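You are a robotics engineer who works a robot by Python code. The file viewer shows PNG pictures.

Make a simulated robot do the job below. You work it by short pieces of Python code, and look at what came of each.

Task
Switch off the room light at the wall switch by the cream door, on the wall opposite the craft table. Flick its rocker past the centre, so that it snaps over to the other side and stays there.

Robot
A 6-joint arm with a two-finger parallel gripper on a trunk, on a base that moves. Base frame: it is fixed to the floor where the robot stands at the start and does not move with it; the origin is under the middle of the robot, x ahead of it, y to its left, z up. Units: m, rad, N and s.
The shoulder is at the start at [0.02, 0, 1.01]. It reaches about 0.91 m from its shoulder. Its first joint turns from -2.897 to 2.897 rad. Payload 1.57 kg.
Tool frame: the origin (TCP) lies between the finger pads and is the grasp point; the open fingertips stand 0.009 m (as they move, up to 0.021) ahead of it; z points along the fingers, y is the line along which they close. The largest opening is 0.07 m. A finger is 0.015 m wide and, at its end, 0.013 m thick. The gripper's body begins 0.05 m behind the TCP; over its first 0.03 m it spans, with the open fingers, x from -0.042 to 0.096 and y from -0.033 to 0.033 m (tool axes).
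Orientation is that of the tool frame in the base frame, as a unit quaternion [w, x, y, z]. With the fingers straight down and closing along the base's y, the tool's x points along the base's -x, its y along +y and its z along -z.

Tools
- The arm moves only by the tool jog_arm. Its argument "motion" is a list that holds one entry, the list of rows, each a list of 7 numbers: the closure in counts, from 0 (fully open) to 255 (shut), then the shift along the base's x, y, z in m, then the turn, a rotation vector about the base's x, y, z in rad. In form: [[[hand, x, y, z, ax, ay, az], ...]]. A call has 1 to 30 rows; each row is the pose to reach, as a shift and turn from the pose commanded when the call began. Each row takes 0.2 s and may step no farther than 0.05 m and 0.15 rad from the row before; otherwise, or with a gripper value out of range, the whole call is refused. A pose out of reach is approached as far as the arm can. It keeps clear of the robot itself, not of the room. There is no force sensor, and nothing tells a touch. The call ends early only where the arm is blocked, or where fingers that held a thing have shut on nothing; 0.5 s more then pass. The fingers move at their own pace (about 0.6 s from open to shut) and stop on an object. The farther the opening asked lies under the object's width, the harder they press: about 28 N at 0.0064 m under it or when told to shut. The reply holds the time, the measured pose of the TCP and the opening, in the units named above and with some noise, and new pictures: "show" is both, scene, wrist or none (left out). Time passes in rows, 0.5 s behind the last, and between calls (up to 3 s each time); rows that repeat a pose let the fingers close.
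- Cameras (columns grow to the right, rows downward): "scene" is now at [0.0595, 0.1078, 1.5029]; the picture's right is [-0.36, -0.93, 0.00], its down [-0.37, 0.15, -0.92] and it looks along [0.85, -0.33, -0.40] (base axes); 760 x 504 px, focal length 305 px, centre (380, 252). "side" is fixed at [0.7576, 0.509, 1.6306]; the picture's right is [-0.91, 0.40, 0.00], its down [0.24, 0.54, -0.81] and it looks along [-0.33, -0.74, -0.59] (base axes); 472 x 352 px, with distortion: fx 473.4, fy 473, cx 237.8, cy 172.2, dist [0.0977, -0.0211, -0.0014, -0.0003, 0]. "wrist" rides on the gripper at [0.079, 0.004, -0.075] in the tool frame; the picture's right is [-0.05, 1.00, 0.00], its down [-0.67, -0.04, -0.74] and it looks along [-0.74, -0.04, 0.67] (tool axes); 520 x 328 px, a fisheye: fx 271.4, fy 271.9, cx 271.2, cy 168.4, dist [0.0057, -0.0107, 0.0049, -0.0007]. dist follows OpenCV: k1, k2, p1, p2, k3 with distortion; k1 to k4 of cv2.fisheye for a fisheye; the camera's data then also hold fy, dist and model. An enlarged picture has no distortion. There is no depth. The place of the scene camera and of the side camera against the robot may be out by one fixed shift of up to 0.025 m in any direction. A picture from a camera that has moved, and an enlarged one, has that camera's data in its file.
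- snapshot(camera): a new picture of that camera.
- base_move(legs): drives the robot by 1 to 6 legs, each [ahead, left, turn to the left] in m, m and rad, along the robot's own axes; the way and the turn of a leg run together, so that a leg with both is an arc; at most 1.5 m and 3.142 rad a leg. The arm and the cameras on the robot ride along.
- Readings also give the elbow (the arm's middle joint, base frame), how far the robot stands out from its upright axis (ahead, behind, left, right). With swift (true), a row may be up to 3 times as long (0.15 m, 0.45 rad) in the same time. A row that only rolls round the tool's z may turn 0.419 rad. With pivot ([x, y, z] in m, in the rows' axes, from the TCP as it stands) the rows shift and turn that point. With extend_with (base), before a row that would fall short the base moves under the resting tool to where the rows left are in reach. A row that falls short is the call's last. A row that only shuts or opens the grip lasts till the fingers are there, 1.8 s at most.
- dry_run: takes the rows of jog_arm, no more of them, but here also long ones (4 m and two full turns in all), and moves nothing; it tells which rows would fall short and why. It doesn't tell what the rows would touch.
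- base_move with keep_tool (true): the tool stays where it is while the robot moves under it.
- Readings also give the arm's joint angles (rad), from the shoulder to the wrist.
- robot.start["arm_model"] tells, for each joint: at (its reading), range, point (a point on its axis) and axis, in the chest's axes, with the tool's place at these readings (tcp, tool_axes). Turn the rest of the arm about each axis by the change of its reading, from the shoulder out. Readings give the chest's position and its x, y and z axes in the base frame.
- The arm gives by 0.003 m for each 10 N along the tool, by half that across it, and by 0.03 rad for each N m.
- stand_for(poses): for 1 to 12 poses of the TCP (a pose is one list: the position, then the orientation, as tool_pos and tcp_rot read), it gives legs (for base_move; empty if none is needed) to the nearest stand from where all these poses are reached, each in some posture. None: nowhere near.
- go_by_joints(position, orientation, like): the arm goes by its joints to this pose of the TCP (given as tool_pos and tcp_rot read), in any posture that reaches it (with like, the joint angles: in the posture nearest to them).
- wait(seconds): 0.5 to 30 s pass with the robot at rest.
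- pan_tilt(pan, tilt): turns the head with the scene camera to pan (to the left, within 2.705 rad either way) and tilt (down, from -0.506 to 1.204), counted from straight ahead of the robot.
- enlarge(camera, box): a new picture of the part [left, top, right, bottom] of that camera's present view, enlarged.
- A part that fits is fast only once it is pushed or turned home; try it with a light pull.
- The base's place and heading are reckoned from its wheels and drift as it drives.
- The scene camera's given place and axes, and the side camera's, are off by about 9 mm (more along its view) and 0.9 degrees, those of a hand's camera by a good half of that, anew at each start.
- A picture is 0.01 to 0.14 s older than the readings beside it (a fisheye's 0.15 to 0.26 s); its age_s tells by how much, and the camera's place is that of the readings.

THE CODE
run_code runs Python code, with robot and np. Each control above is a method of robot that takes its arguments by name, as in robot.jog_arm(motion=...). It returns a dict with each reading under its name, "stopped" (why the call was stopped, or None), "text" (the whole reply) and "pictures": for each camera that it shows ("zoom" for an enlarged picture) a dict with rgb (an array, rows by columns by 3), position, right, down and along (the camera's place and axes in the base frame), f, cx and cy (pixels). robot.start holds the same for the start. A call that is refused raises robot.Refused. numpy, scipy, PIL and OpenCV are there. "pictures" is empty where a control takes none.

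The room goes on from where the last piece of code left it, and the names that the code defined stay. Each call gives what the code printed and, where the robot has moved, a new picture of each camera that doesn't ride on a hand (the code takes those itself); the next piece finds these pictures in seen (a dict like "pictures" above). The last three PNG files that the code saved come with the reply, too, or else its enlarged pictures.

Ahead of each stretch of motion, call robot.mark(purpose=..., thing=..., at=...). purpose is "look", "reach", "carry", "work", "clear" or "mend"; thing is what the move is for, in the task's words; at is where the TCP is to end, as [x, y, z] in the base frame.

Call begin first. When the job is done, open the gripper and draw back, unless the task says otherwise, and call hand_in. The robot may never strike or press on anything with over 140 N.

Request:
begin()

```text
The code runs in /workdir/runs/start0.
t: 0.0
tool_pos: [0.3376, -0.217, 1.2747]
tcp_rot: [0.0, 0.0, 1.0, -0.001]
gripper_width: 0.0695
joint angles: [0.604, -0.002, 0.0, 1.408, 0.0, 1.733, -0.604]
elbow: [0.0522, -0.0199, 1.3708]
robot x, y, heading: [0.0018, -0.0036, 0.002]
stands out: [0.392, 0.367, 0.319, 0.317]
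chest position: [-0.0005, 0.0001, 1.0087]
chest axes: [[1.0, 0.0, -0.0007], [0.0, 1.0, -0.0001], [0.0007, 0.0001, 1.0]]
head pan, tilt: [-0.37, 0.414]
at 0 s; pictures: scene, side
```

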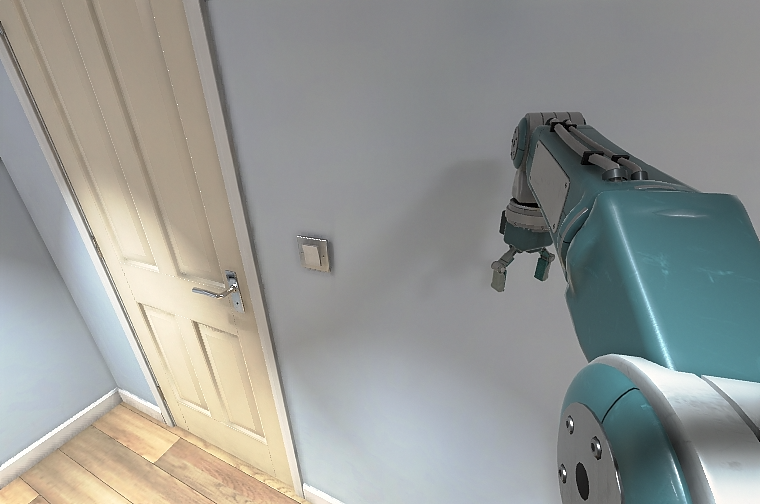

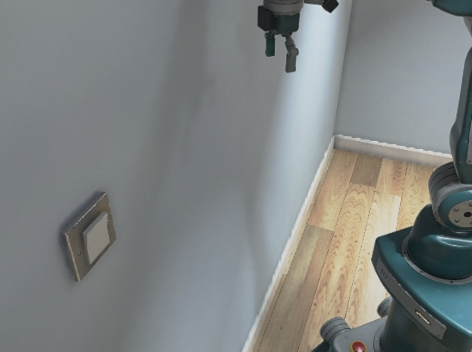

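```python
import json
print({k:v for k,v in robot.start.items() if k not in('pictures','text')})
from PIL import Image
def info(p): return {k:(np.round(v,4).tolist() if not isinstance(v,str) else v) for k,v in p.items() if k!='rgb'}
for k,p in robot.start['pictures'].items(): print(k,info(p))
z1=robot.enlarge(camera='scene',box=[274,214,354,294])['pictures']['zoom']
z2=robot.enlarge(camera='side',box=[35,180,145,290])['pictures']['zoom']
print(info(z1),z1['rgb'].shape);print(info(z2),z2['rgb'].shape)
Image.fromarray(z1['rgb']).save('z1.png');Image.fromarray(z2['rgb']).save('z2.png')
```

```text
{'stopped': None, 't': 0.0, 'tool_pos': [0.3376, -0.217, 1.2747], 'tcp_rot': [0.0, 0.0, 1.0, -0.001], 'gripper_width': 0.0695, 'joint angles': [0.604, -0.002, 0.0, 1.408, 0.0, 1.733, -0.604], 'elbow': [0.0522, -0.0199, 1.3708], 'robot x, y, heading': [0.0018, -0.0036, 0.002], 'stands out': [0.392, 0.367, 0.319, 0.317], 'chest position': [-0.0005, 0.0001, 1.0087], 'chest axes': [[1.0, 0.0, -0.0007], [0.0, 1.0, -0.0001], [0.0007, 0.0001, 1.0]], 'head pan, tilt': [-0.37, 0.414], 'arm_model': {'at': [0.60319, -0.00105, 0.0, 1.40918, 0.0, 1.73311, -0.60319], 'range': [[-2.86234, 2.86234], [-1.46608, 2.05949], [0.0, 0.0], [0.03491, 2.56563], [-2.86234, 2.86234], [-2.00713, 2.00713], [-3.00197, 3.00197]], 'point': [[0.0194, -0.0001, -0.1664], [0.0193, -0.0001, 0.0011], [0.0191, 0.0, 0.1098], [0.0501, -0.0215, 0.3634], [0.138, -0.0821, 0.4195], [0.3357, -0.2183, 0.459], [0.3358, -0.2183, 0.389]], 'axis': [[0.0007, 0.0001, -1.0], [0.5672, 0.8236, 0.0005], [0.0, 0.0, 0.0], [0.5672, 0.8236, 0.0005], [0.8126, -0.5598, 0.1625], [0.5672, 0.8236, 0.0005], [0.001, -0.0001, -1.0]], 'slides': [False, False, False, False, False, False, False], 'tcp': [0.3359, -0.2183, 0.2679], 'tool_axes': [[-1.0,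 0.0001, -0.001], [0.0001, 1.0, -0.0001], [0.001, -0.0001, -1.0]]}}
scene {'position': [0.0595, 0.1078, 1.5029], 'right': [-0.3622, -0.9321, 0.0003], 'down': [-0.3748, 0.1453, -0.9156], 'along': [0.8534, -0.3317, -0.402], 'f': 304.6, 'cx': 380.0, 'cy': 252.0, 'age_s': 0.025}
wrist {'position': [0.2588, -0.2135, 1.3497], 'right': [0.0543, 0.9985, -0.0013], 'down': [0.6665, -0.0352, 0.7447], 'along': [0.7436, -0.0413, -0.6674], 'f': 271.4, 'cx': 271.2, 'cy': 168.4, 'fy': 271.9, 'dist': [0.0057, -0.0107, 0.0049, -0.0007], 'model': 'fisheye', 'age_s': 0.195}
side {'position': [0.7576, 0.509, 1.6306], 'right': [-0.9149, 0.4037, 0.0], 'down': [0.2369, 0.5368, -0.8098], 'along': [-0.3269, -0.7409, -0.5867], 'f': 473.4, 'cx': 237.8, 'cy': 172.2, 'fy': 473.0, 'dist': [0.0977, -0.0211, -0.0014, -0.0003, 0.0], 'model': 'radial', 'age_s': 0.045}
{'position': [0.0595, 0.1078, 1.5029], 'right': [-0.3622, -0.9321, 0.0003], 'down': [-0.3748, 0.1453, -0.9156], 'along': [0.8534, -0.3317, -0.402], 'f': 1918.8, 'cx': 795.8, 'cy': 239.4, 'age_s': 0.025} (504, 760, 3)
{'position': [0.7576, 0.509, 1.6306], 'right': [-0.9149, 0.4037, 0.0], 'down': [0.2369, 0.5368, -0.8098], 'along': [-0.3269, -0.7409, -0.5867], 'f': 1521.6, 'cx': 704.2, 'cy': -25.2, 'age_s': 0.045} (351, 472, 3)
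at 0 s; pictures: z1.png, z2.png
```

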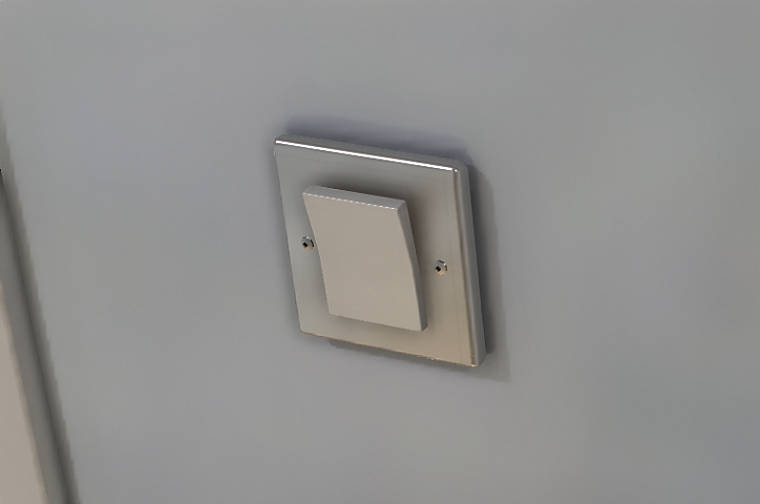

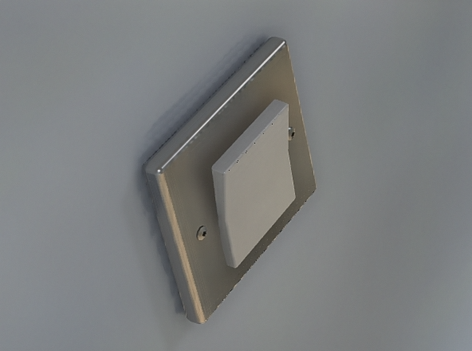

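```python
z3=robot.enlarge(camera='scene',box=[289,229,339,279])['pictures']['zoom']
z4=robot.enlarge(camera='side',box=[55,187,125,287])['pictures']['zoom']
z5=robot.enlarge(camera='side',box=[66,207,126,267])['pictures']['zoom']
w=robot.snapshot(camera='wrist')['pictures']['wrist']
for z in (z3,z4,z5,w): print(info(z),z['rgb'].shape)
def up(p,s): 
    im=Image.fromarray(p['rgb']); return im.resize((im.width*s,im.height*s),Image.LANCZOS)
up(z3,2).save('z3.png');up(z5,3).save('z5.png');up(w,2).save('w.png')
```

```text
{'position': [0.0595, 0.1078, 1.5029], 'right': [-0.3622, -0.9321, 0.0003], 'down': [-0.3748, 0.1453, -0.9156], 'along': [0.8534, -0.3317, -0.402], 'f': 3070.0, 'cx': 1045.3, 'cy': 231.8, 'age_s': 0.025} (504, 760, 3)
{'position': [0.7576, 0.509, 1.6306], 'right': [-0.9149, 0.4037, 0.0], 'down': [0.2369, 0.5368, -0.8098], 'along': [-0.3269, -0.7409, -0.5867], 'f': 1676.7, 'cx': 752.9, 'cy': -52.3, 'age_s': 0.045} (351, 472, 3)
{'position': [0.7576, 0.509, 1.6306], 'right': [-0.9149, 0.4037, 0.0], 'down': [0.2369, 0.5368, -0.8098], 'along': [-0.3269, -0.7409, -0.5867], 'f': 2781.6, 'cx': 1060.1, 'cy': -202.5, 'age_s': 0.045} (351, 472, 3)
{'position': [0.2588, -0.2135, 1.3497], 'right': [0.0543, 0.9985, -0.0013], 'down': [0.6665, -0.0352, 0.7447], 'along': [0.7436, -0.0413, -0.6674], 'f': 271.4, 'cx': 271.2, 'cy': 168.4, 'fy': 271.9, 'dist': [0.0057, -0.0107, 0.0049, -0.0007], 'model': 'fisheye', 'age_s': 0.195} (328, 520, 3)
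at 0 s; pictures: z3.png, z5.png, w.png
```

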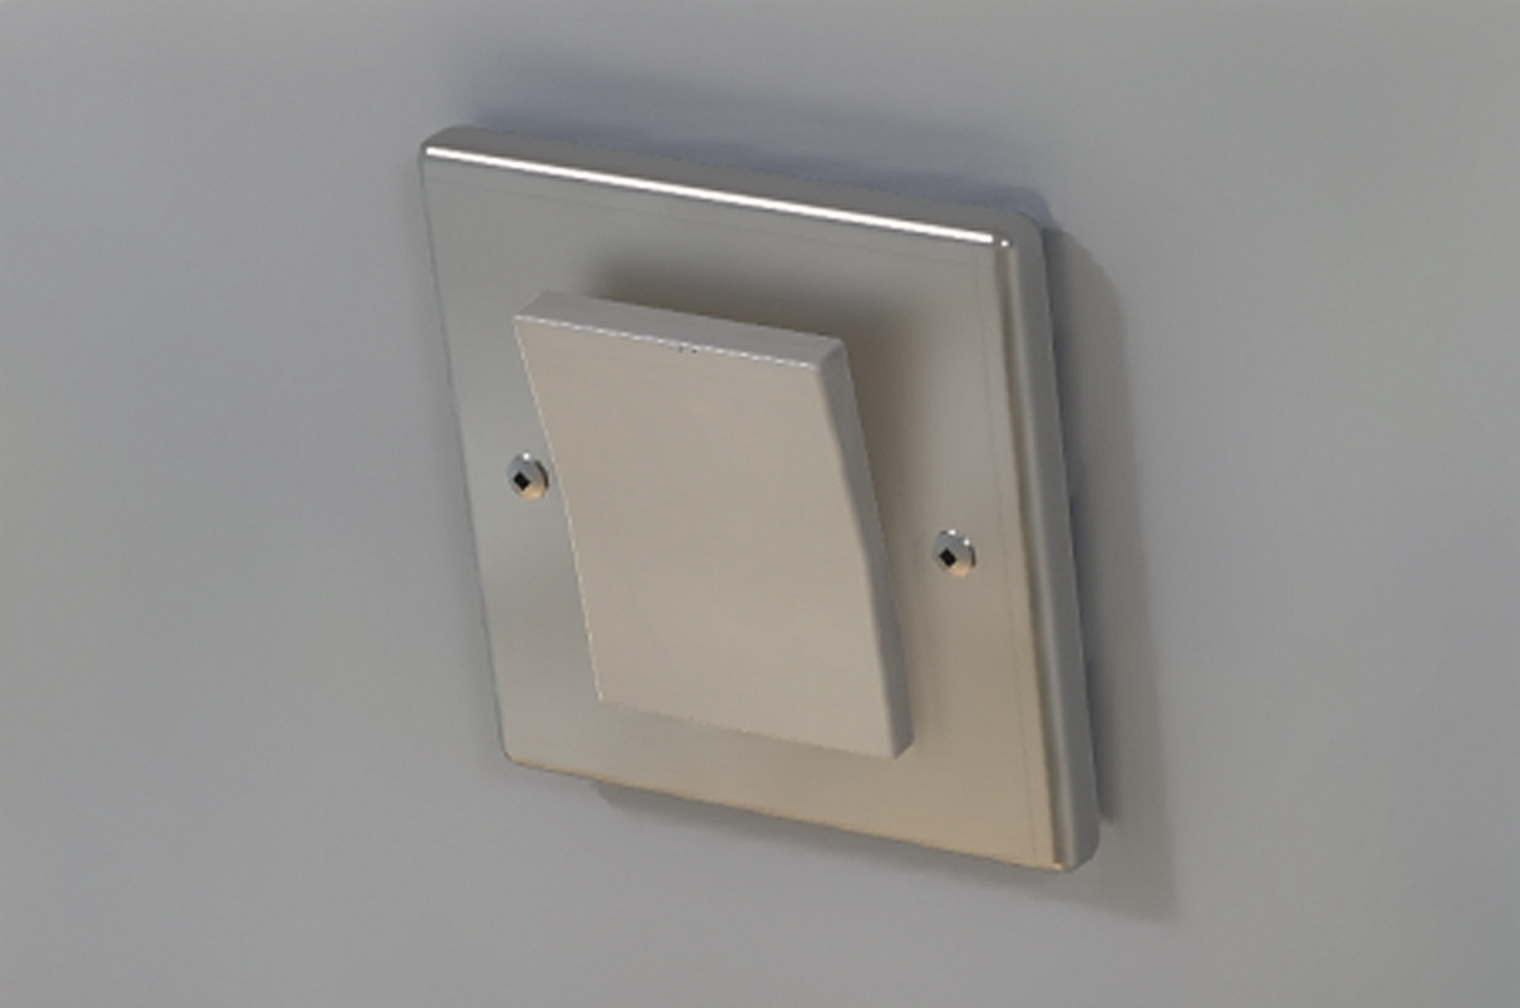

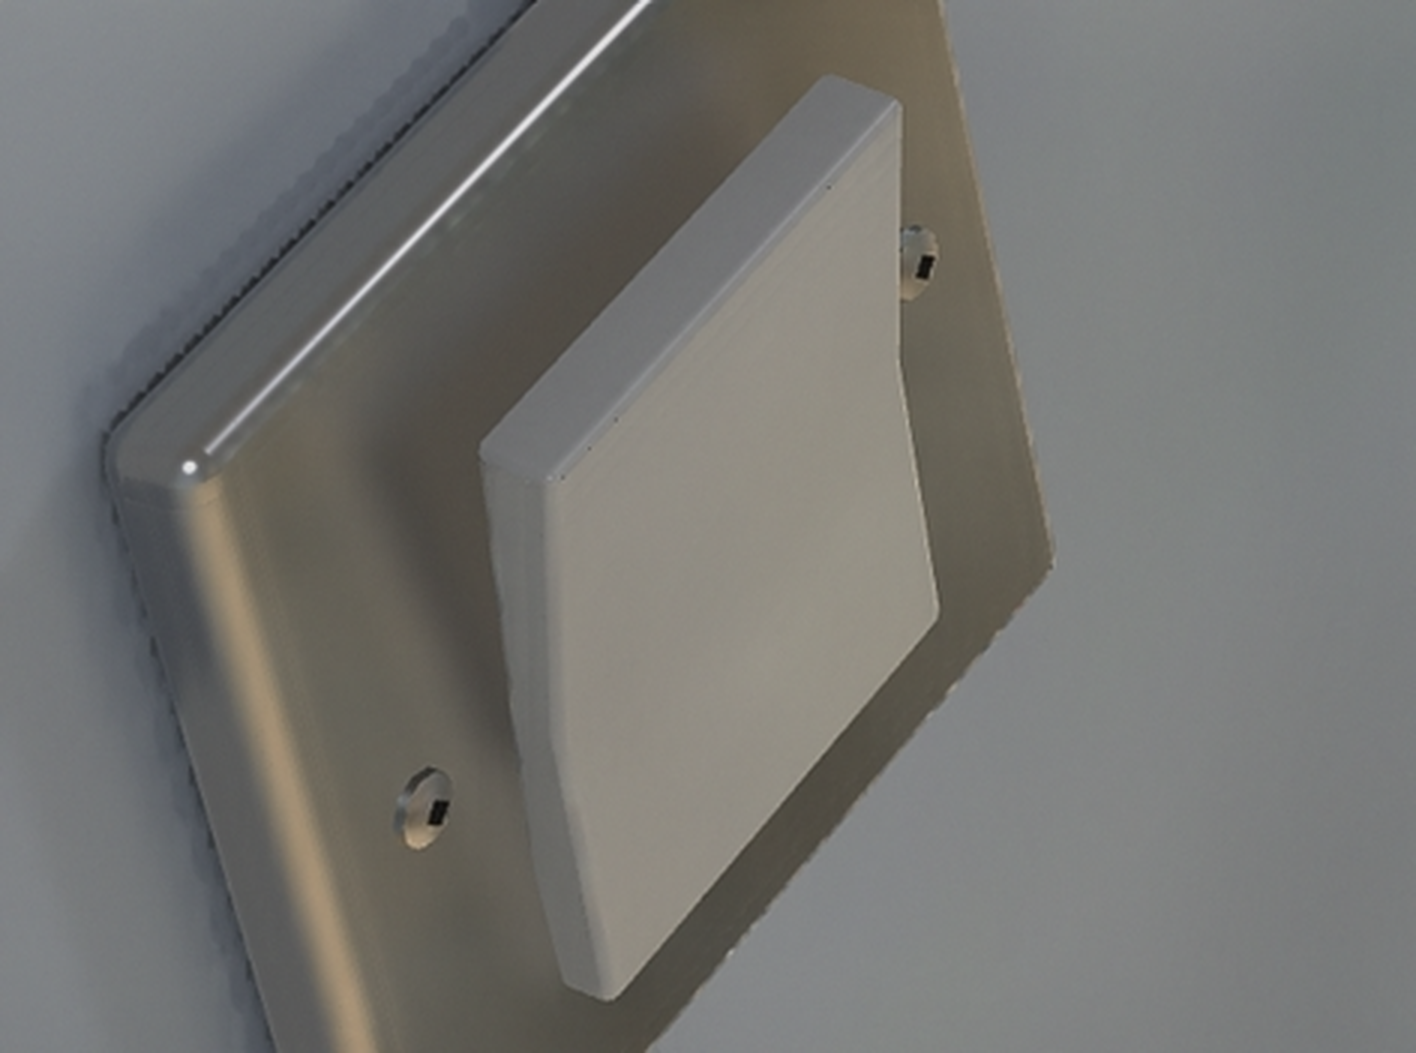

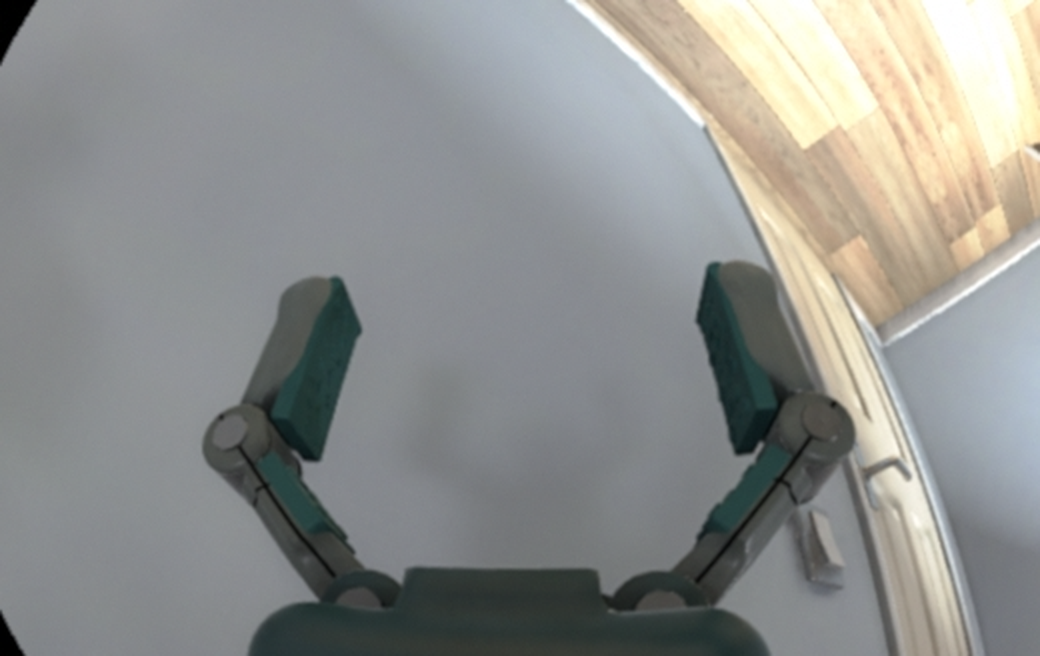

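```python
import cv2
def ray(p,u,v):
    R=np.array([p['right'],p['down'],p['along']]).T
    if p.get('model')=='fisheye':
        K=np.array([[p['f'],0,p['cx']],[0,p['fy'],p['cy']],[0,0,1.]])
        x,y=cv2.fisheye.undistortPoints(np.array([[[u,v]]],float),K,np.array(p['dist'],float))[0,0]
    elif p.get('model')=='radial':
        K=np.array([[p['f'],0,p['cx']],[0,p['fy'],p['cy']],[0,0,1.]])
        x,y=cv2.undistortPoints(np.array([[[u,v]]],float),K,np.array(p['dist'],float))[0,0]
    else: x,y=(u-p['cx'])/p['f'],(v-p['cy'])/p['f']
    d=R@np.array([x,y,1.]); return np.array(p['position'],float),d/np.linalg.norm(d)
def tri(rays):
    A=np.zeros((3,3));b=np.zeros(3)
    for o,d in rays:
        M=np.eye(3)-np.outer(d,d);A+=M;b+=M@o
    X=np.linalg.solve(A,b)
    return X,[float(np.linalg.norm(np.cross(X-o,d))) for o,d in rays]
F={'sl':((521,481),(438,812)),'sr':((948,557),(925,267)),'tl':((516,318),(553,481)),'tr':((818,368),(899,102)),'bl':((600,697),(612,998)),'br':((893,758),(938,610)),'ml':((567,510),(560,760)),'mr':((866,560),(900,362))}
P={}
for k,(a,b) in F.items():
    X,e=tri([ray(z3,a[0]/2,a[1]/2),ray(z5,b[0]/3,b[1]/3)]);P[k]=X;print(k,X.round(4),np.round(e,4))
for a,b in [('sl','sr'),('tl','tr'),('bl','br'),('tl','bl'),('tr','br')]:
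    d=P[a]-P[b];print(a,b,d.round(4),np.linalg.norm(d).round(4),np.degrees(np.arctan2(d[1],d[0])).round(1))
sc=robot.start['pictures']['scene'];sd=robot.start['pictures']['side']
def onz(p,u,v,z=0):
    o,d=ray(p,u,v);return o+d*(z-o[2])/d[2]
print([onz(sd,*a).round(3) for a in [(334,149),(254,350)]],[onz(sc,*a).round(3) for a in [(122,403),(165,425),(305,498)]])
zw=robot.enlarge(camera='wrist',box=[380,244,440,304])['pictures']['zoom'];print(info(zw))
up(zw,2).save('zw.png')
zs=robot.enlarge(camera='scene',box=[475,215,575,305])['pictures']['zoom'];up(zs,2).save('zs.png')
zd=robot.enlarge(camera='side',box=[240,0,330,85])['pictures']['zoom'];up(zd,3).save('zd.png')
```

```text
sl [0.7665 0.0395 1.1985] [0.002 0.002]
sr [ 0.7228 -0.0039  1.1995] [0.0023 0.0023]
tl [0.7533 0.0391 1.2252] [0.0018 0.0018]
tr [0.7229 0.0089 1.226 ] [0.0018 0.0018]
bl [0.7584 0.0342 1.1714] [0.0026 0.0026]
br [0.7278 0.0039 1.172 ] [0.0024 0.0024]
ml [0.7577 0.0357 1.1972] [0.0025 0.0025]
mr [0.7267 0.0051 1.1988] [0.0024 0.0024]
sl sr [ 0.0437  0.0434 -0.001 ] 0.0616 44.8
tl tr [ 0.0304  0.0301 -0.0008] 0.0428 44.7
bl br [ 0.0306  0.0303 -0.0006] 0.0431 44.7
tl bl [-0.0051  0.0049  0.0537] 0.0542 136.2
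tr br [-0.0049  0.0051  0.054 ] 0.0545 134.1
[array([-0.803, -1.533,  0.   ]), array([ 0.262, -0.461,  0.   ])] [array([1.77 , 1.038, 0.   ]), array([1.52 , 0.774, 0.   ]), array([0.902, 0.128, 0.   ])]
{'position': [0.2588, -0.2135, 1.3497], 'right': [0.0543, 0.9985, -0.0013], 'down': [0.6665, -0.0352, 0.7447], 'along': [0.7436, -0.0413, -0.6674], 'f': 1433.1, 'cx': -624.5, 'cy': -415.2, 'age_s': 0.195}
at 0 s; pictures: zw.png, zs.png, zd.png
```

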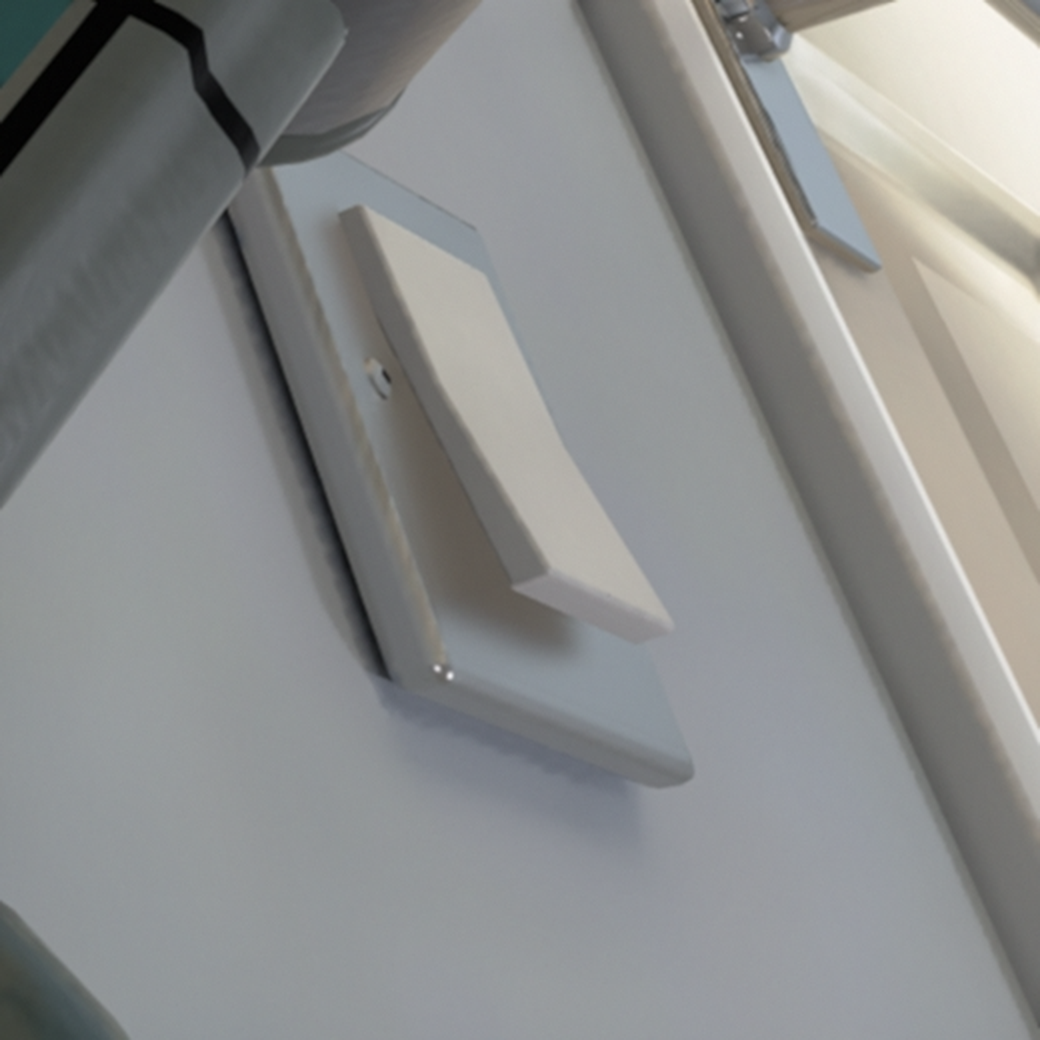

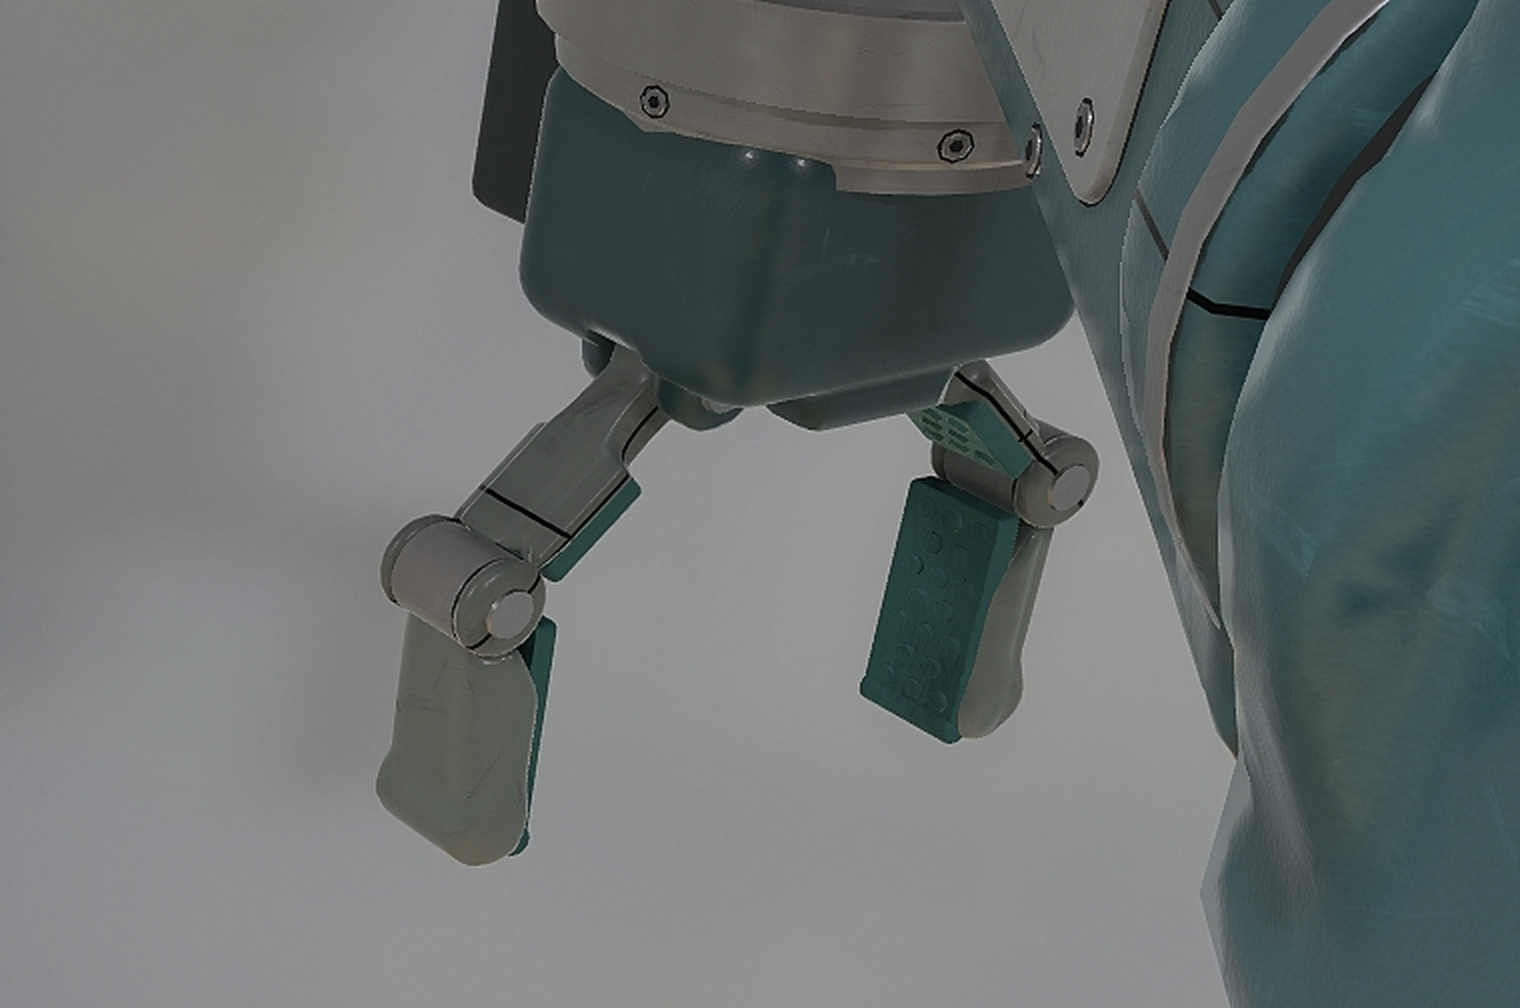

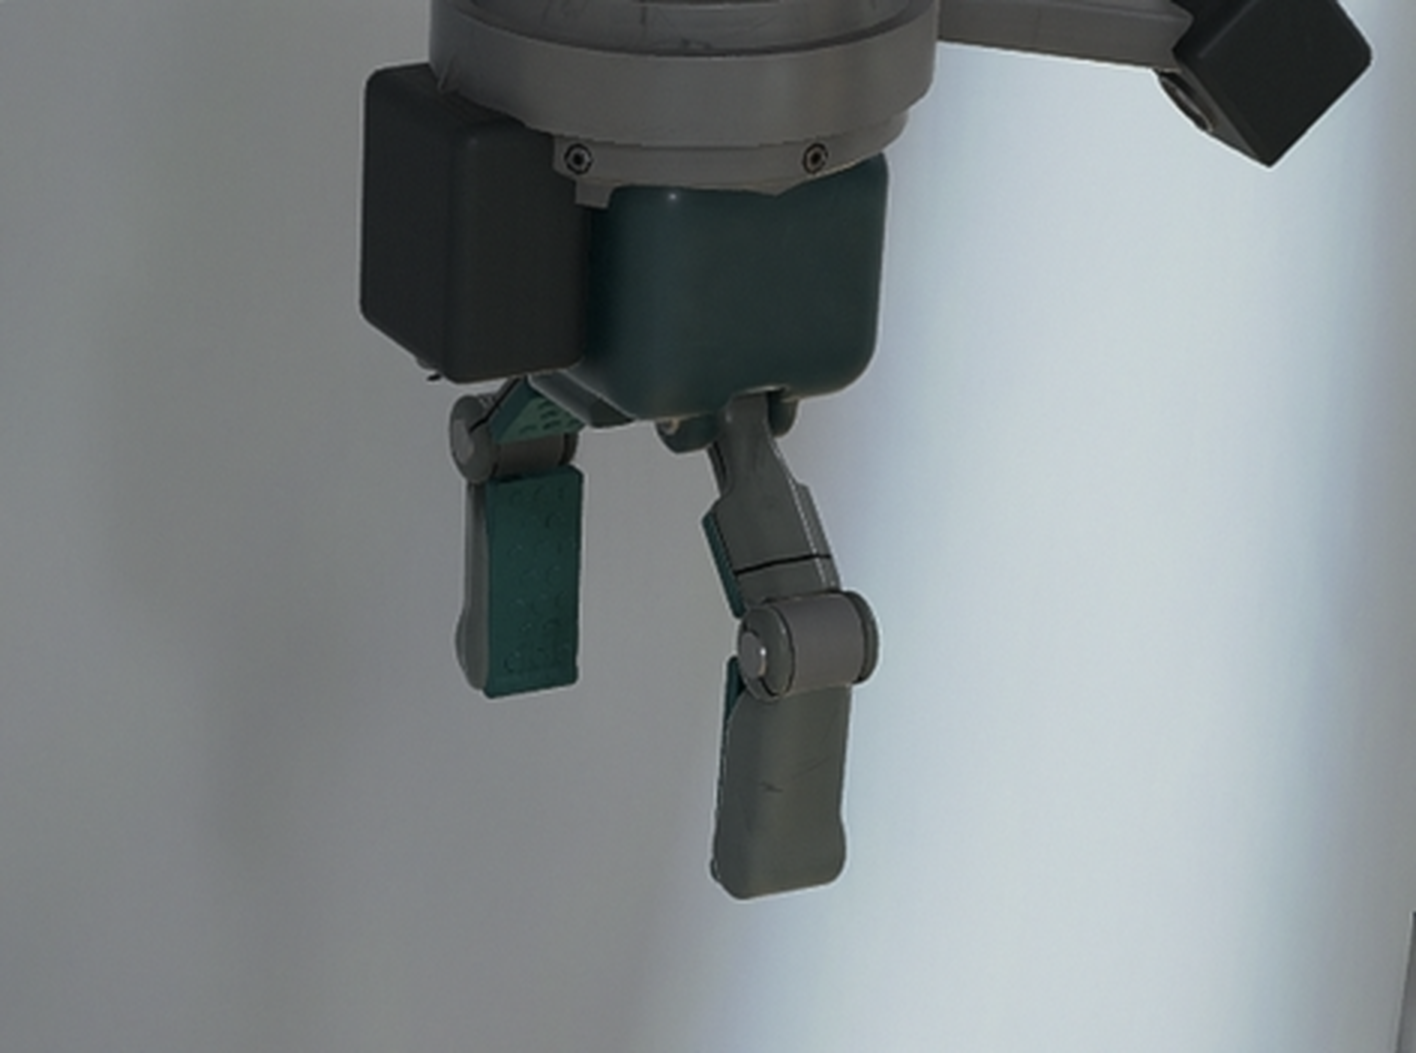

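```python
from scipy.spatial.transform import Rotation as Rot, Slerp
for a,b,t in [((862,692),(490,697),[.3446,-.252,1.2657]),((951,742),(578,682),[.3306,-.252,1.2657])]:
    X,e=tri([ray(zs,a[0]/2,a[1]/2),ray(zd,b[0]/3,b[1]/3)]);print(X.round(4),np.round(e,4),(np.array(t)-X).round(4))
Wf={'sr':(386,378),'tr':(549,570),'tl':(672,627),'br':(360,206),'bl':(484,274)}
for k,a in Wf.items():
    o,d=ray(zw,a[0]/2,a[1]/2);v=P[k]-o;print(k,(d*(v@d)-v).round(4))
def q2R(q): return Rot.from_quat([q[1],q[2],q[3],q[0]])
def R2q(R): q=R.as_quat();return [q[3],q[0],q[1],q[2]]
am=robot.start['arm_model']
def fk(q,allp=False):
    T=np.eye(4);pts=[]
    for i in range(7):
        ax=np.array(am['axis'][i]);p=np.array(am['point'][i])
        pts.append((T@np.r_[p,1])[:3]+[0,0,1.0087])
        if np.linalg.norm(ax)<.5: continue
        R=Rot.from_rotvec(ax/np.linalg.norm(ax)*(q[i]-am['at'][i])).as_matrix()
        M=np.eye(4);M[:3,:3]=R;M[:3,3]=p-R@p;T=T@M
    pos=(T@np.r_[am['tcp'],1])[:3]+[0,0,1.0087];R=T[:3,:3]@np.array(am['tool_axes']).T
    return (pos,R,np.array(pts)) if allp else (pos,R)
from scipy.optimize import least_squares
def ik(p,R,q0):
    idx=[0,1,3,4,5,6]
    def f(x):
        q=np.zeros(7);q[idx]=x;pp,RR=fk(q)
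        return np.r_[pp-p,.3*Rot.from_matrix(RR@R.T).as_rotvec()]
    r=least_squares(f,np.array(q0)[idx]);q=np.zeros(7);q[idx]=r.x;return q,np.linalg.norm(r.fun)
n=np.array([np.cos(np.radians(-45)),np.sin(np.radians(-45)),0]);tw=np.array([-n[1],n[0],0]);Z=np.array([0,0,1.])
def toolR(yaw,pitch,roll=0):
    # yaw of fingers, pitch down
    return Rot.from_euler('z',yaw,degrees=True)*Rot.from_euler('y',-(90-pitch),degrees=True)*q2R([0,0,1,0])*Rot.from_euler('z',roll,degrees=True)
p0=np.array(robot.start['tool_pos']);R0=q2R(robot.start['tcp_rot'])
tgt=(P['tl']+P['tr'])/2-0.009*Z
for yaw,pitch in [(-45,0),(-45,15),(-45,30),(-35,15),(-30,20)]:
    R1=toolR(yaw,pitch);zt=R1.as_matrix()[:,2]
    p1=tgt-0.021*zt-0.06*n
    q=np.array(am['at']);print(yaw,pitch)
    for s in np.linspace(0,1,11)[1:]:
        R=Slerp([0,1],Rot.concatenate([R0,R1]))(s);q,e=ik(p0+(p1-p0)*s,R.as_matrix(),q)
        if round(s*10)%2==0: print('  ',q.round(2),round(e,4),(fk(q,True)[2]@n).max().round(3))
    q,e=ik(p1+.07*n,R1.as_matrix(),q);print('  press',q.round(2),round(e,4))
```

```text
[ 0.3572 -0.2596  1.2787] [0.0027 0.0027] [-0.0126  0.0076 -0.013 ]
[ 0.3422 -0.2595  1.2787] [0.0027 0.0027] [-0.0116  0.0075 -0.013 ]
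sr [-0.0072  0.0126 -0.0031]
tr [-0.0072  0.0127 -0.0023]
tl [-0.0075  0.013  -0.0015]
br [-0.0078  0.0128 -0.0035]
bl [-0.0082  0.0134 -0.003 ]
-45 0
   [ 0.37 -0.09  0.    1.57 -0.03  1.34 -0.25] 0.0 0.362
   [ 0.11 -0.1   0.    1.69 -0.29  0.97  0.23] 0.0 0.335
   [-0.12  0.    0.    1.74 -0.86  0.79  0.95] 0.0 0.314
   [-0.29  0.23  0.    1.65 -1.41  0.92  1.62] 0.0 0.303
   [-0.39  0.54  0.    1.37 -1.71  1.2   1.94] 0.0 0.303
  press [-0.28  0.63  0.    1.22 -1.72  1.09  1.89] 0.0
-45 15
   [ 0.37 -0.06  0.    1.53 -0.02  1.41 -0.24] 0.0 0.368
   [ 0.13 -0.05  0.    1.61 -0.23  1.1   0.2 ] 0.0 0.345
   [-0.1   0.05  0.    1.61 -0.62  0.92  0.76] 0.0 0.326
   [-0.27  0.24  0.    1.51 -1.06  0.95  1.32] 0.0 0.313
   [-0.38  0.52  0.    1.25 -1.37  1.13  1.67] 0.0 0.308
  press [-0.27  0.63  0.    1.07 -1.34  1.04  1.57] 0.0
-45 30
   [ 0.38 -0.03  0.    1.49 -0.02  1.47 -0.23] 0.0 0.375
   [ 0.15 -0.    0.    1.52 -0.17  1.23  0.17] 0.0 0.357
   [-0.06  0.1   0.    1.48 -0.44  1.08  0.62] 0.0 0.342
   [-0.23  0.28  0.    1.35 -0.75  1.06  1.06] 0.0 0.33
   [-0.34  0.55  0.    1.06 -1.02  1.17  1.38] 0.0 0.322
  press [-0.24  0.69  0.    0.84 -0.96  1.14  1.23] 0.0
-35 15
   [ 0.39 -0.06  0.    1.53  0.01  1.41 -0.29] 0.0 0.37
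   [ 0.16 -0.06  0.    1.62 -0.14  1.08  0.09] 0.0 0.348
   [-0.05  0.01  0.    1.65 -0.51  0.83  0.6 ] 0.0 0.33
   [-0.23  0.18  0.    1.59 -1.03  0.78  1.23] 0.0 0.316
   [-0.35  0.43  0.    1.39 -1.43  0.92  1.69] 0.0 0.31
  press [-0.24  0.53  0.    1.24 -1.39  0.83  1.6 ] 0.0
-30 20
   [ 0.4  -0.05  0.    1.51  0.02  1.43 -0.31] 0.0 0.373
   [ 0.18 -0.05  0.    1.59 -0.09  1.12  0.02] 0.0 0.354
   [-0.02  0.02  0.    1.62 -0.38  0.85  0.47] 0.0 0.337
   [-0.19  0.17  0.    1.56 -0.85  0.74  1.04] 0.0 0.324
   [-0.32  0.39  0.    1.4  -1.3   0.82  1.55] 0.0 0.316
  press [-0.21  0.5   0.    1.24 -1.23  0.73  1.42] 0.0
at 0 s; pictures: none, as the robot has not moved
```

```python
off=np.array([-0.011,0.010,-0.006])
C=(P['ml']+P['mr'])/2+off
R1=toolR(-45,8);zt=R1.as_matrix()[:,2]
tip=C+0.016*Z-0.005*n
p1=tip-0.021*zt-0.05*n
N=18;rv=(R1*R0.inv()).as_rotvec()
rows=[]
for i in range(1,N+1):
    u=i/N;s=u*u*(3-2*u)
    rows.append([int(min(255,round(255*i/10)))]+((p1-p0)*s).tolist()+(rv*s).tolist())
print(p1,np.linalg.norm(rv),np.linalg.norm(np.diff(np.array(rows)[:,4:],axis=0),axis=1).max())
d=robot.dry_run(motion=[rows]);print(d['text'])
```

```text
[0.67762067 0.08399687 1.21092918] 1.5977551511061152 0.13259833558562423
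every row is in reach
at 0 s; pictures: scene, side
```

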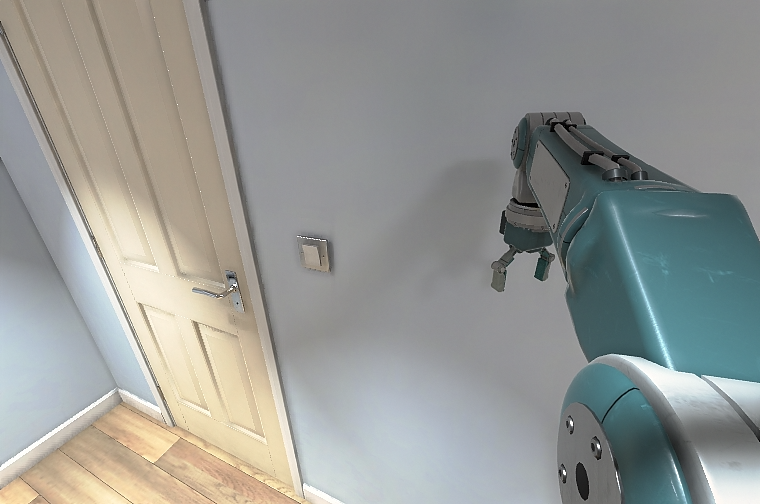

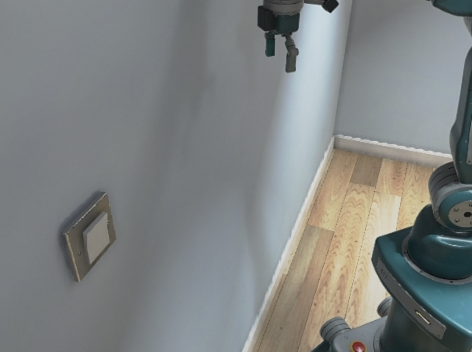

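```python
robot.mark(purpose='reach',thing='rocker of the wall switch',at=p1.tolist())
r=robot.jog_arm(motion=[rows],show='wrist');print(r['text'])
w1=robot.snapshot(camera='wrist')['pictures']['wrist'];up(w1,2).save('w1.png');print(info(w1))
a1=robot.enlarge(camera='side',box=[55,185,185,305])['pictures']['zoom'];up(a1,3).save('a1.png')
b1=robot.enlarge(camera='scene',box=[254,224,344,284])['pictures']['zoom'];up(b1,2).save('b1.png')
```

```text
t: 4.8
tool_pos: [0.6777, 0.0835, 1.2127]
tcp_rot: [0.606, 0.288, 0.698, -0.248]
gripper_width: 0.0
joint angles: [-0.391, 0.51, 0.0, 1.349, -1.543, 1.148, 1.829]
elbow: [0.2128, 0.0809, 1.3076]
joints allow a turn about the tool's z of: [1.047, -4.712]
robot x, y, heading: [0.0018, -0.0036, 0.002]
stands out: [0.701, 0.366, 0.319, 0.317]
chest position: [0.0011, 0.0005, 1.0091]
chest axes: [[1.0, 0.0, -0.0014], [0.0, 1.0, -0.0014], [0.0014, 0.0014, 1.0]]
head pan, tilt: [-0.37, 0.414]
{'position': [0.6201, 0.1474, 1.1442], 'right': [0.7079, 0.7043, 0.0534], 'down': [-0.4833, 0.4279, 0.7637], 'along': [0.5151, -0.5664, 0.6433], 'f': 271.4, 'cx': 271.2, 'cy': 168.4, 'fy': 271.9, 'dist': [0.0057, -0.0107, 0.0049, -0.0007], 'model': 'fisheye', 'age_s': 0.21}
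at 5 s; pictures: scene, side, w1.png, a1.png, b1.png
```

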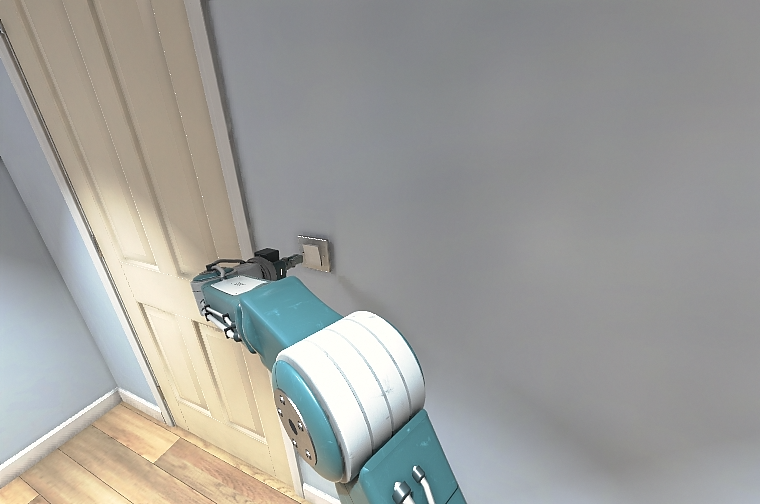

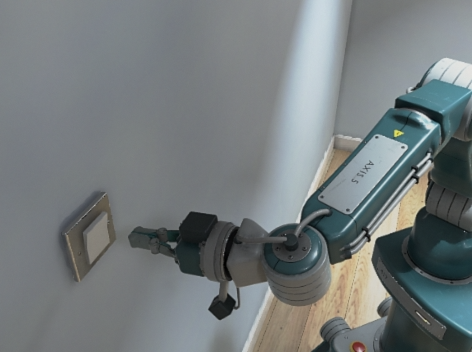

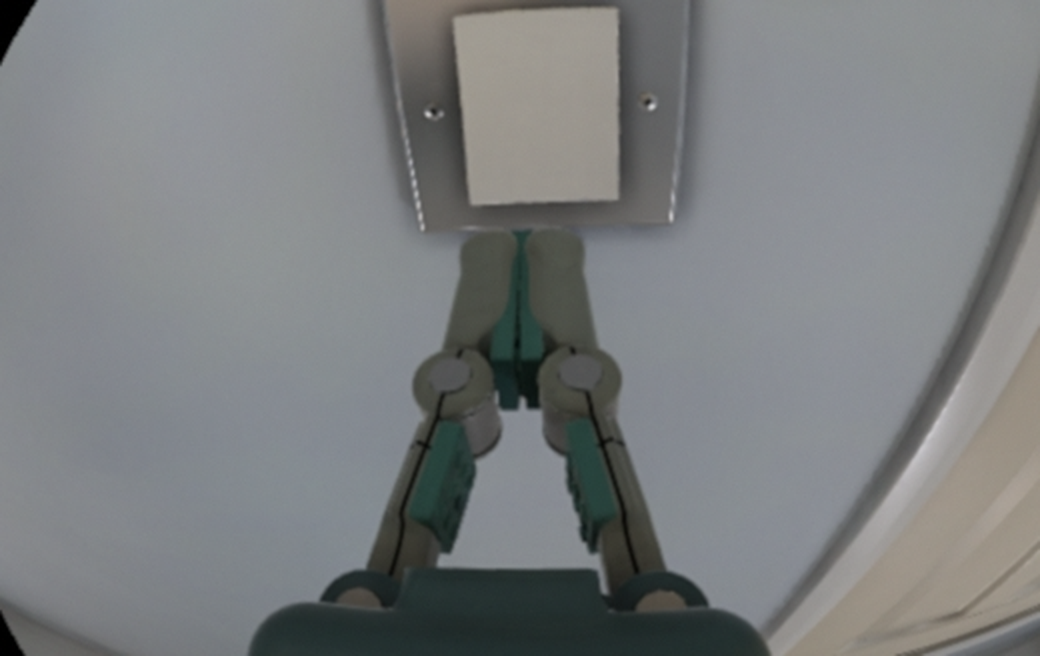

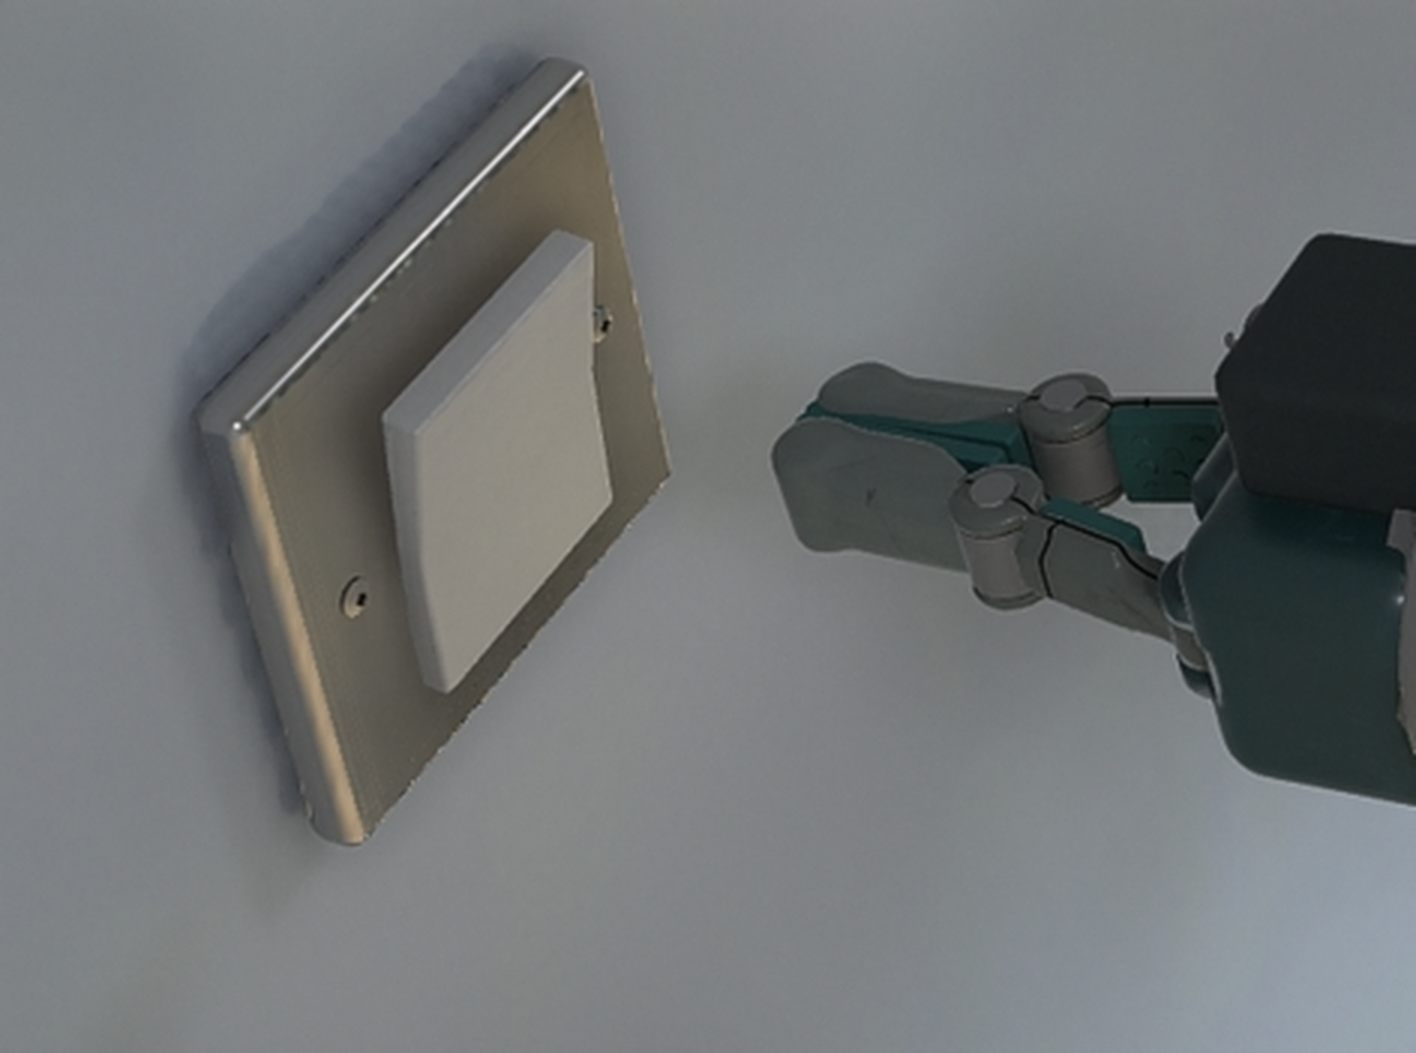

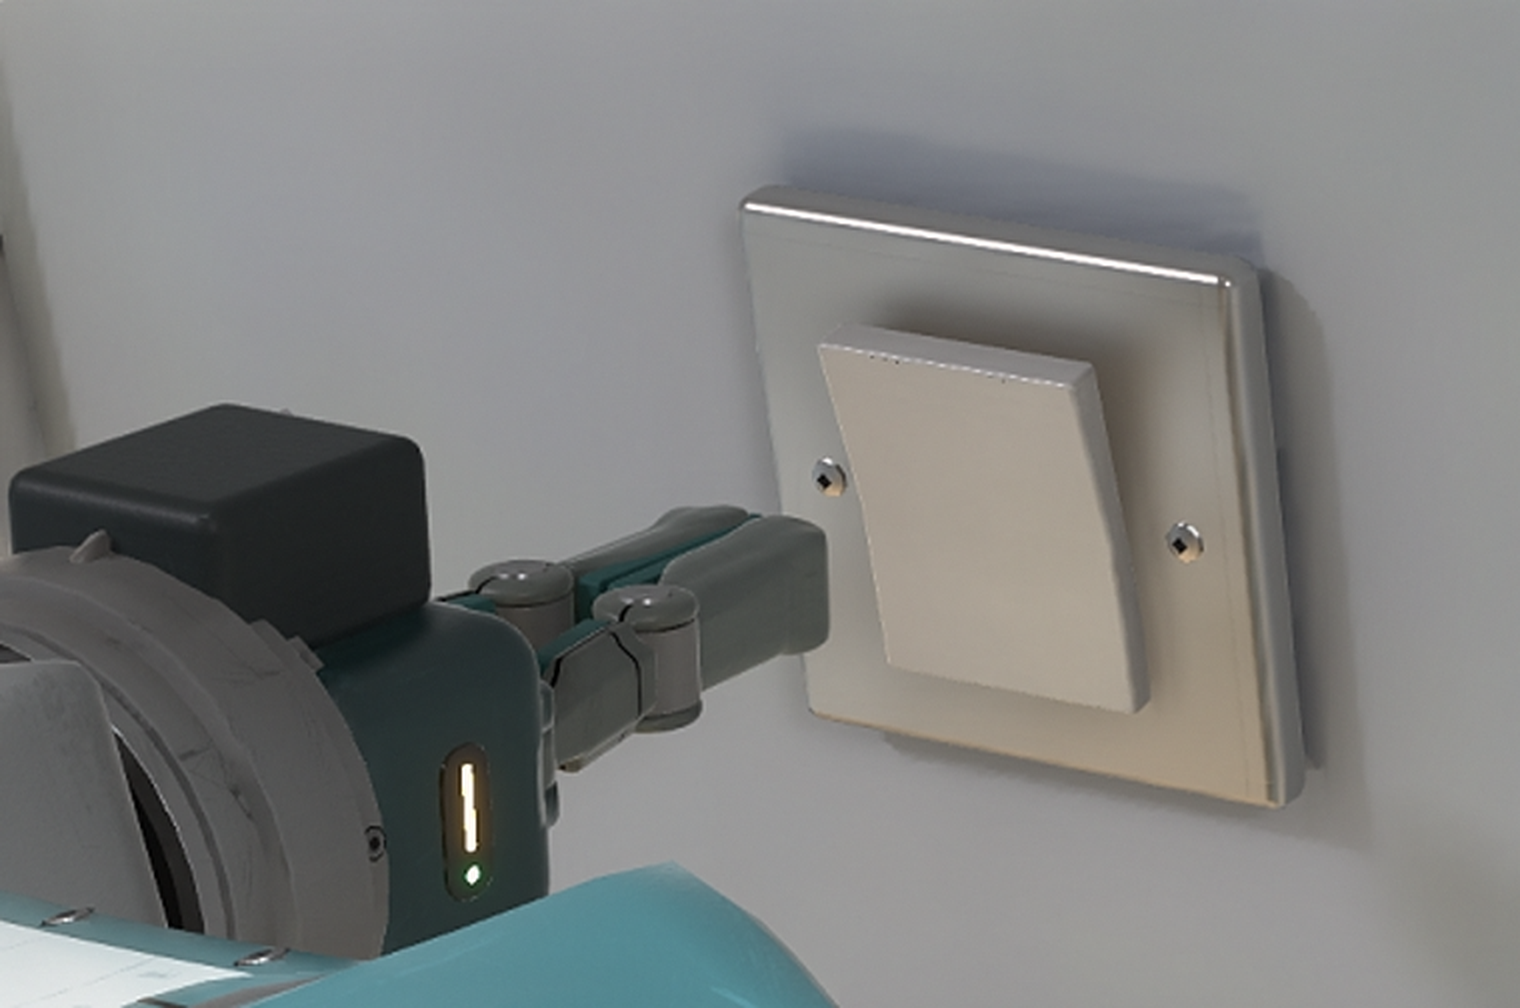

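```python
G={'sl':((823,482),(361,599)),'sr':((1179,545),(605,325)),'tl':((820,347),(416,432)),'tr':((1071,388),(590,245)),'bl':((889,661),(446,691)),'br':((1133,712),(611,498)),'ml':((861,503),(420,570)),'mr':((1109,548),(593,370)),'tiptop':((760,514),(808,406)),'kL':((520,572),(993,487)),'kR':((645,597),(1062,392))}
Q={}
for k,(a,b) in G.items():
    X,e=tri([ray(b1,a[0]/2,a[1]/2),ray(a1,b[0]/3,b[1]/3)]);Q[k]=X;print(k,X.round(4),np.round(e,4))
B=np.array([n,tw,Z]);O=(Q['sl']+Q['sr'])/2
for k in Q: print(k,(B@(Q[k]-O)*1000).round(1))
# wrist check
W={'sl':(649,102),'sr':(433,112),'tl':(619,200),'tr':(471,206),'bl':(618,7),'br':(453,17)}
rays=[]
for k,a in W.items():
    o,d=ray(w1,a[0]/2,a[1]/2);rays.append((o-(Q[k]-O),d))
Ow,e=tri(rays);print(Ow,np.round(e,4),Ow-O)
Rm=q2R(r['tcp_rot']).as_matrix();tp=np.array(r['tool_pos'])+Rm@[0,0,.021]
print('tip centre rel (wrist)',(B@(tp-Ow)*1000).round(1))
o,d=ray(w1,521/2,231/2);v=tp+Rm@[.0075,0,0]-o;print('wrist tip resid',(B@(d*(v@d)-v)*1000).round(1))
```

```text
sl [0.7666 0.0396 1.1985] [0.002 0.002]
sr [ 0.7228 -0.0037  1.1997] [0.0022 0.0022]
tl [0.7536 0.039  1.2251] [0.0015 0.0015]
tr [0.7233 0.0091 1.2259] [0.0019 0.0019]
bl [0.7587 0.0342 1.1715] [0.0026 0.0026]
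br [0.728  0.0041 1.1721] [0.0025 0.0025]
ml [0.7579 0.0358 1.1977] [0.0024 0.0024]
mr [0.7265 0.0054 1.1993] [0.0021 0.0021]
tiptop [0.7017 0.0544 1.2234] [0.0014 0.0014]
kL [0.6831 0.0862 1.2284] [0.0014 0.0014]
kR [0.6691 0.0722 1.2288] [0.0013 0.0013]
sl [ 0.1 30.8 -0.6]
sr [ -0.1 -30.8   0.6]
tl [-8.6 21.2 26. ]
tr [ -8.9 -21.4  26.8]
bl [ -1.6  21.4 -27.6]
br [ -2.  -21.6 -27. ]
ml [-3.2 22.  -1.4]
mr [ -4.  -21.7   0.2]
tiptop [-56.1  -4.6  24.4]
kL [-91.8   4.7  29.3]
kR [-91.8 -15.1  29.7]
[0.72397266 0.03912335 1.18616565] [0.0007 0.0009 0.0008 0.0004 0.0002 0.0004] [-0.02070192  0.02117972 -0.01289964]
tip centre rel (wrist) [-43.3  -1.2  23.6]
wrist tip resid [-0.2 -3.8 -0.1]
at 5 s; pictures: none, as the robot has not moved
```

```python
lat=0.0048*tw-0.002*Z
ds=[.006,.018,.031,.040,.045,.048,.051,.053];ls=[.15,.5,.85,1,1,1,1,1]
rows=[[255]+(n*d+lat*l).tolist()+[0,0,0] for d,l in zip(ds,ls)]
p2=p1+n*ds[-1]+lat
robot.mark(purpose='work',thing='rocker of the wall switch',at=p2.tolist())
r=robot.jog_arm(motion=[rows],show='wrist');print(r['text'])
up(r['pictures']['wrist'],2).save('w2.png')
a2=robot.enlarge(camera='side',box=[55,185,185,305])['pictures']['zoom'];up(a2,3).save('a2.png')
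b2=robot.enlarge(camera='scene',box=[254,224,344,284])['pictures']['zoom'];up(b2,2).save('b2.png')
```

```text
t: 6.5
tool_pos: [0.7173, 0.0506, 1.2113]
tcp_rot: [0.606, 0.289, 0.698, -0.249]
gripper_width: 0.0
joint angles: [-0.312, 0.592, 0.0, 1.222, -1.538, 1.075, 1.775]
elbow: [0.2438, 0.0713, 1.2927]
joints allow a turn about the tool's z of: [1.222, -4.712]
robot x, y, heading: [0.0018, -0.0036, 0.002]
stands out: [0.74, 0.366, 0.319, 0.317]
chest position: [0.001, 0.0005, 1.0091]
chest axes: [[1.0, 0.0, -0.0014], [0.0, 1.0, -0.0014], [0.0014, 0.0014, 1.0]]
head pan, tilt: [-0.37, 0.414]
at 7 s; pictures: scene, side, w2.png, a2.png, b2.png
```

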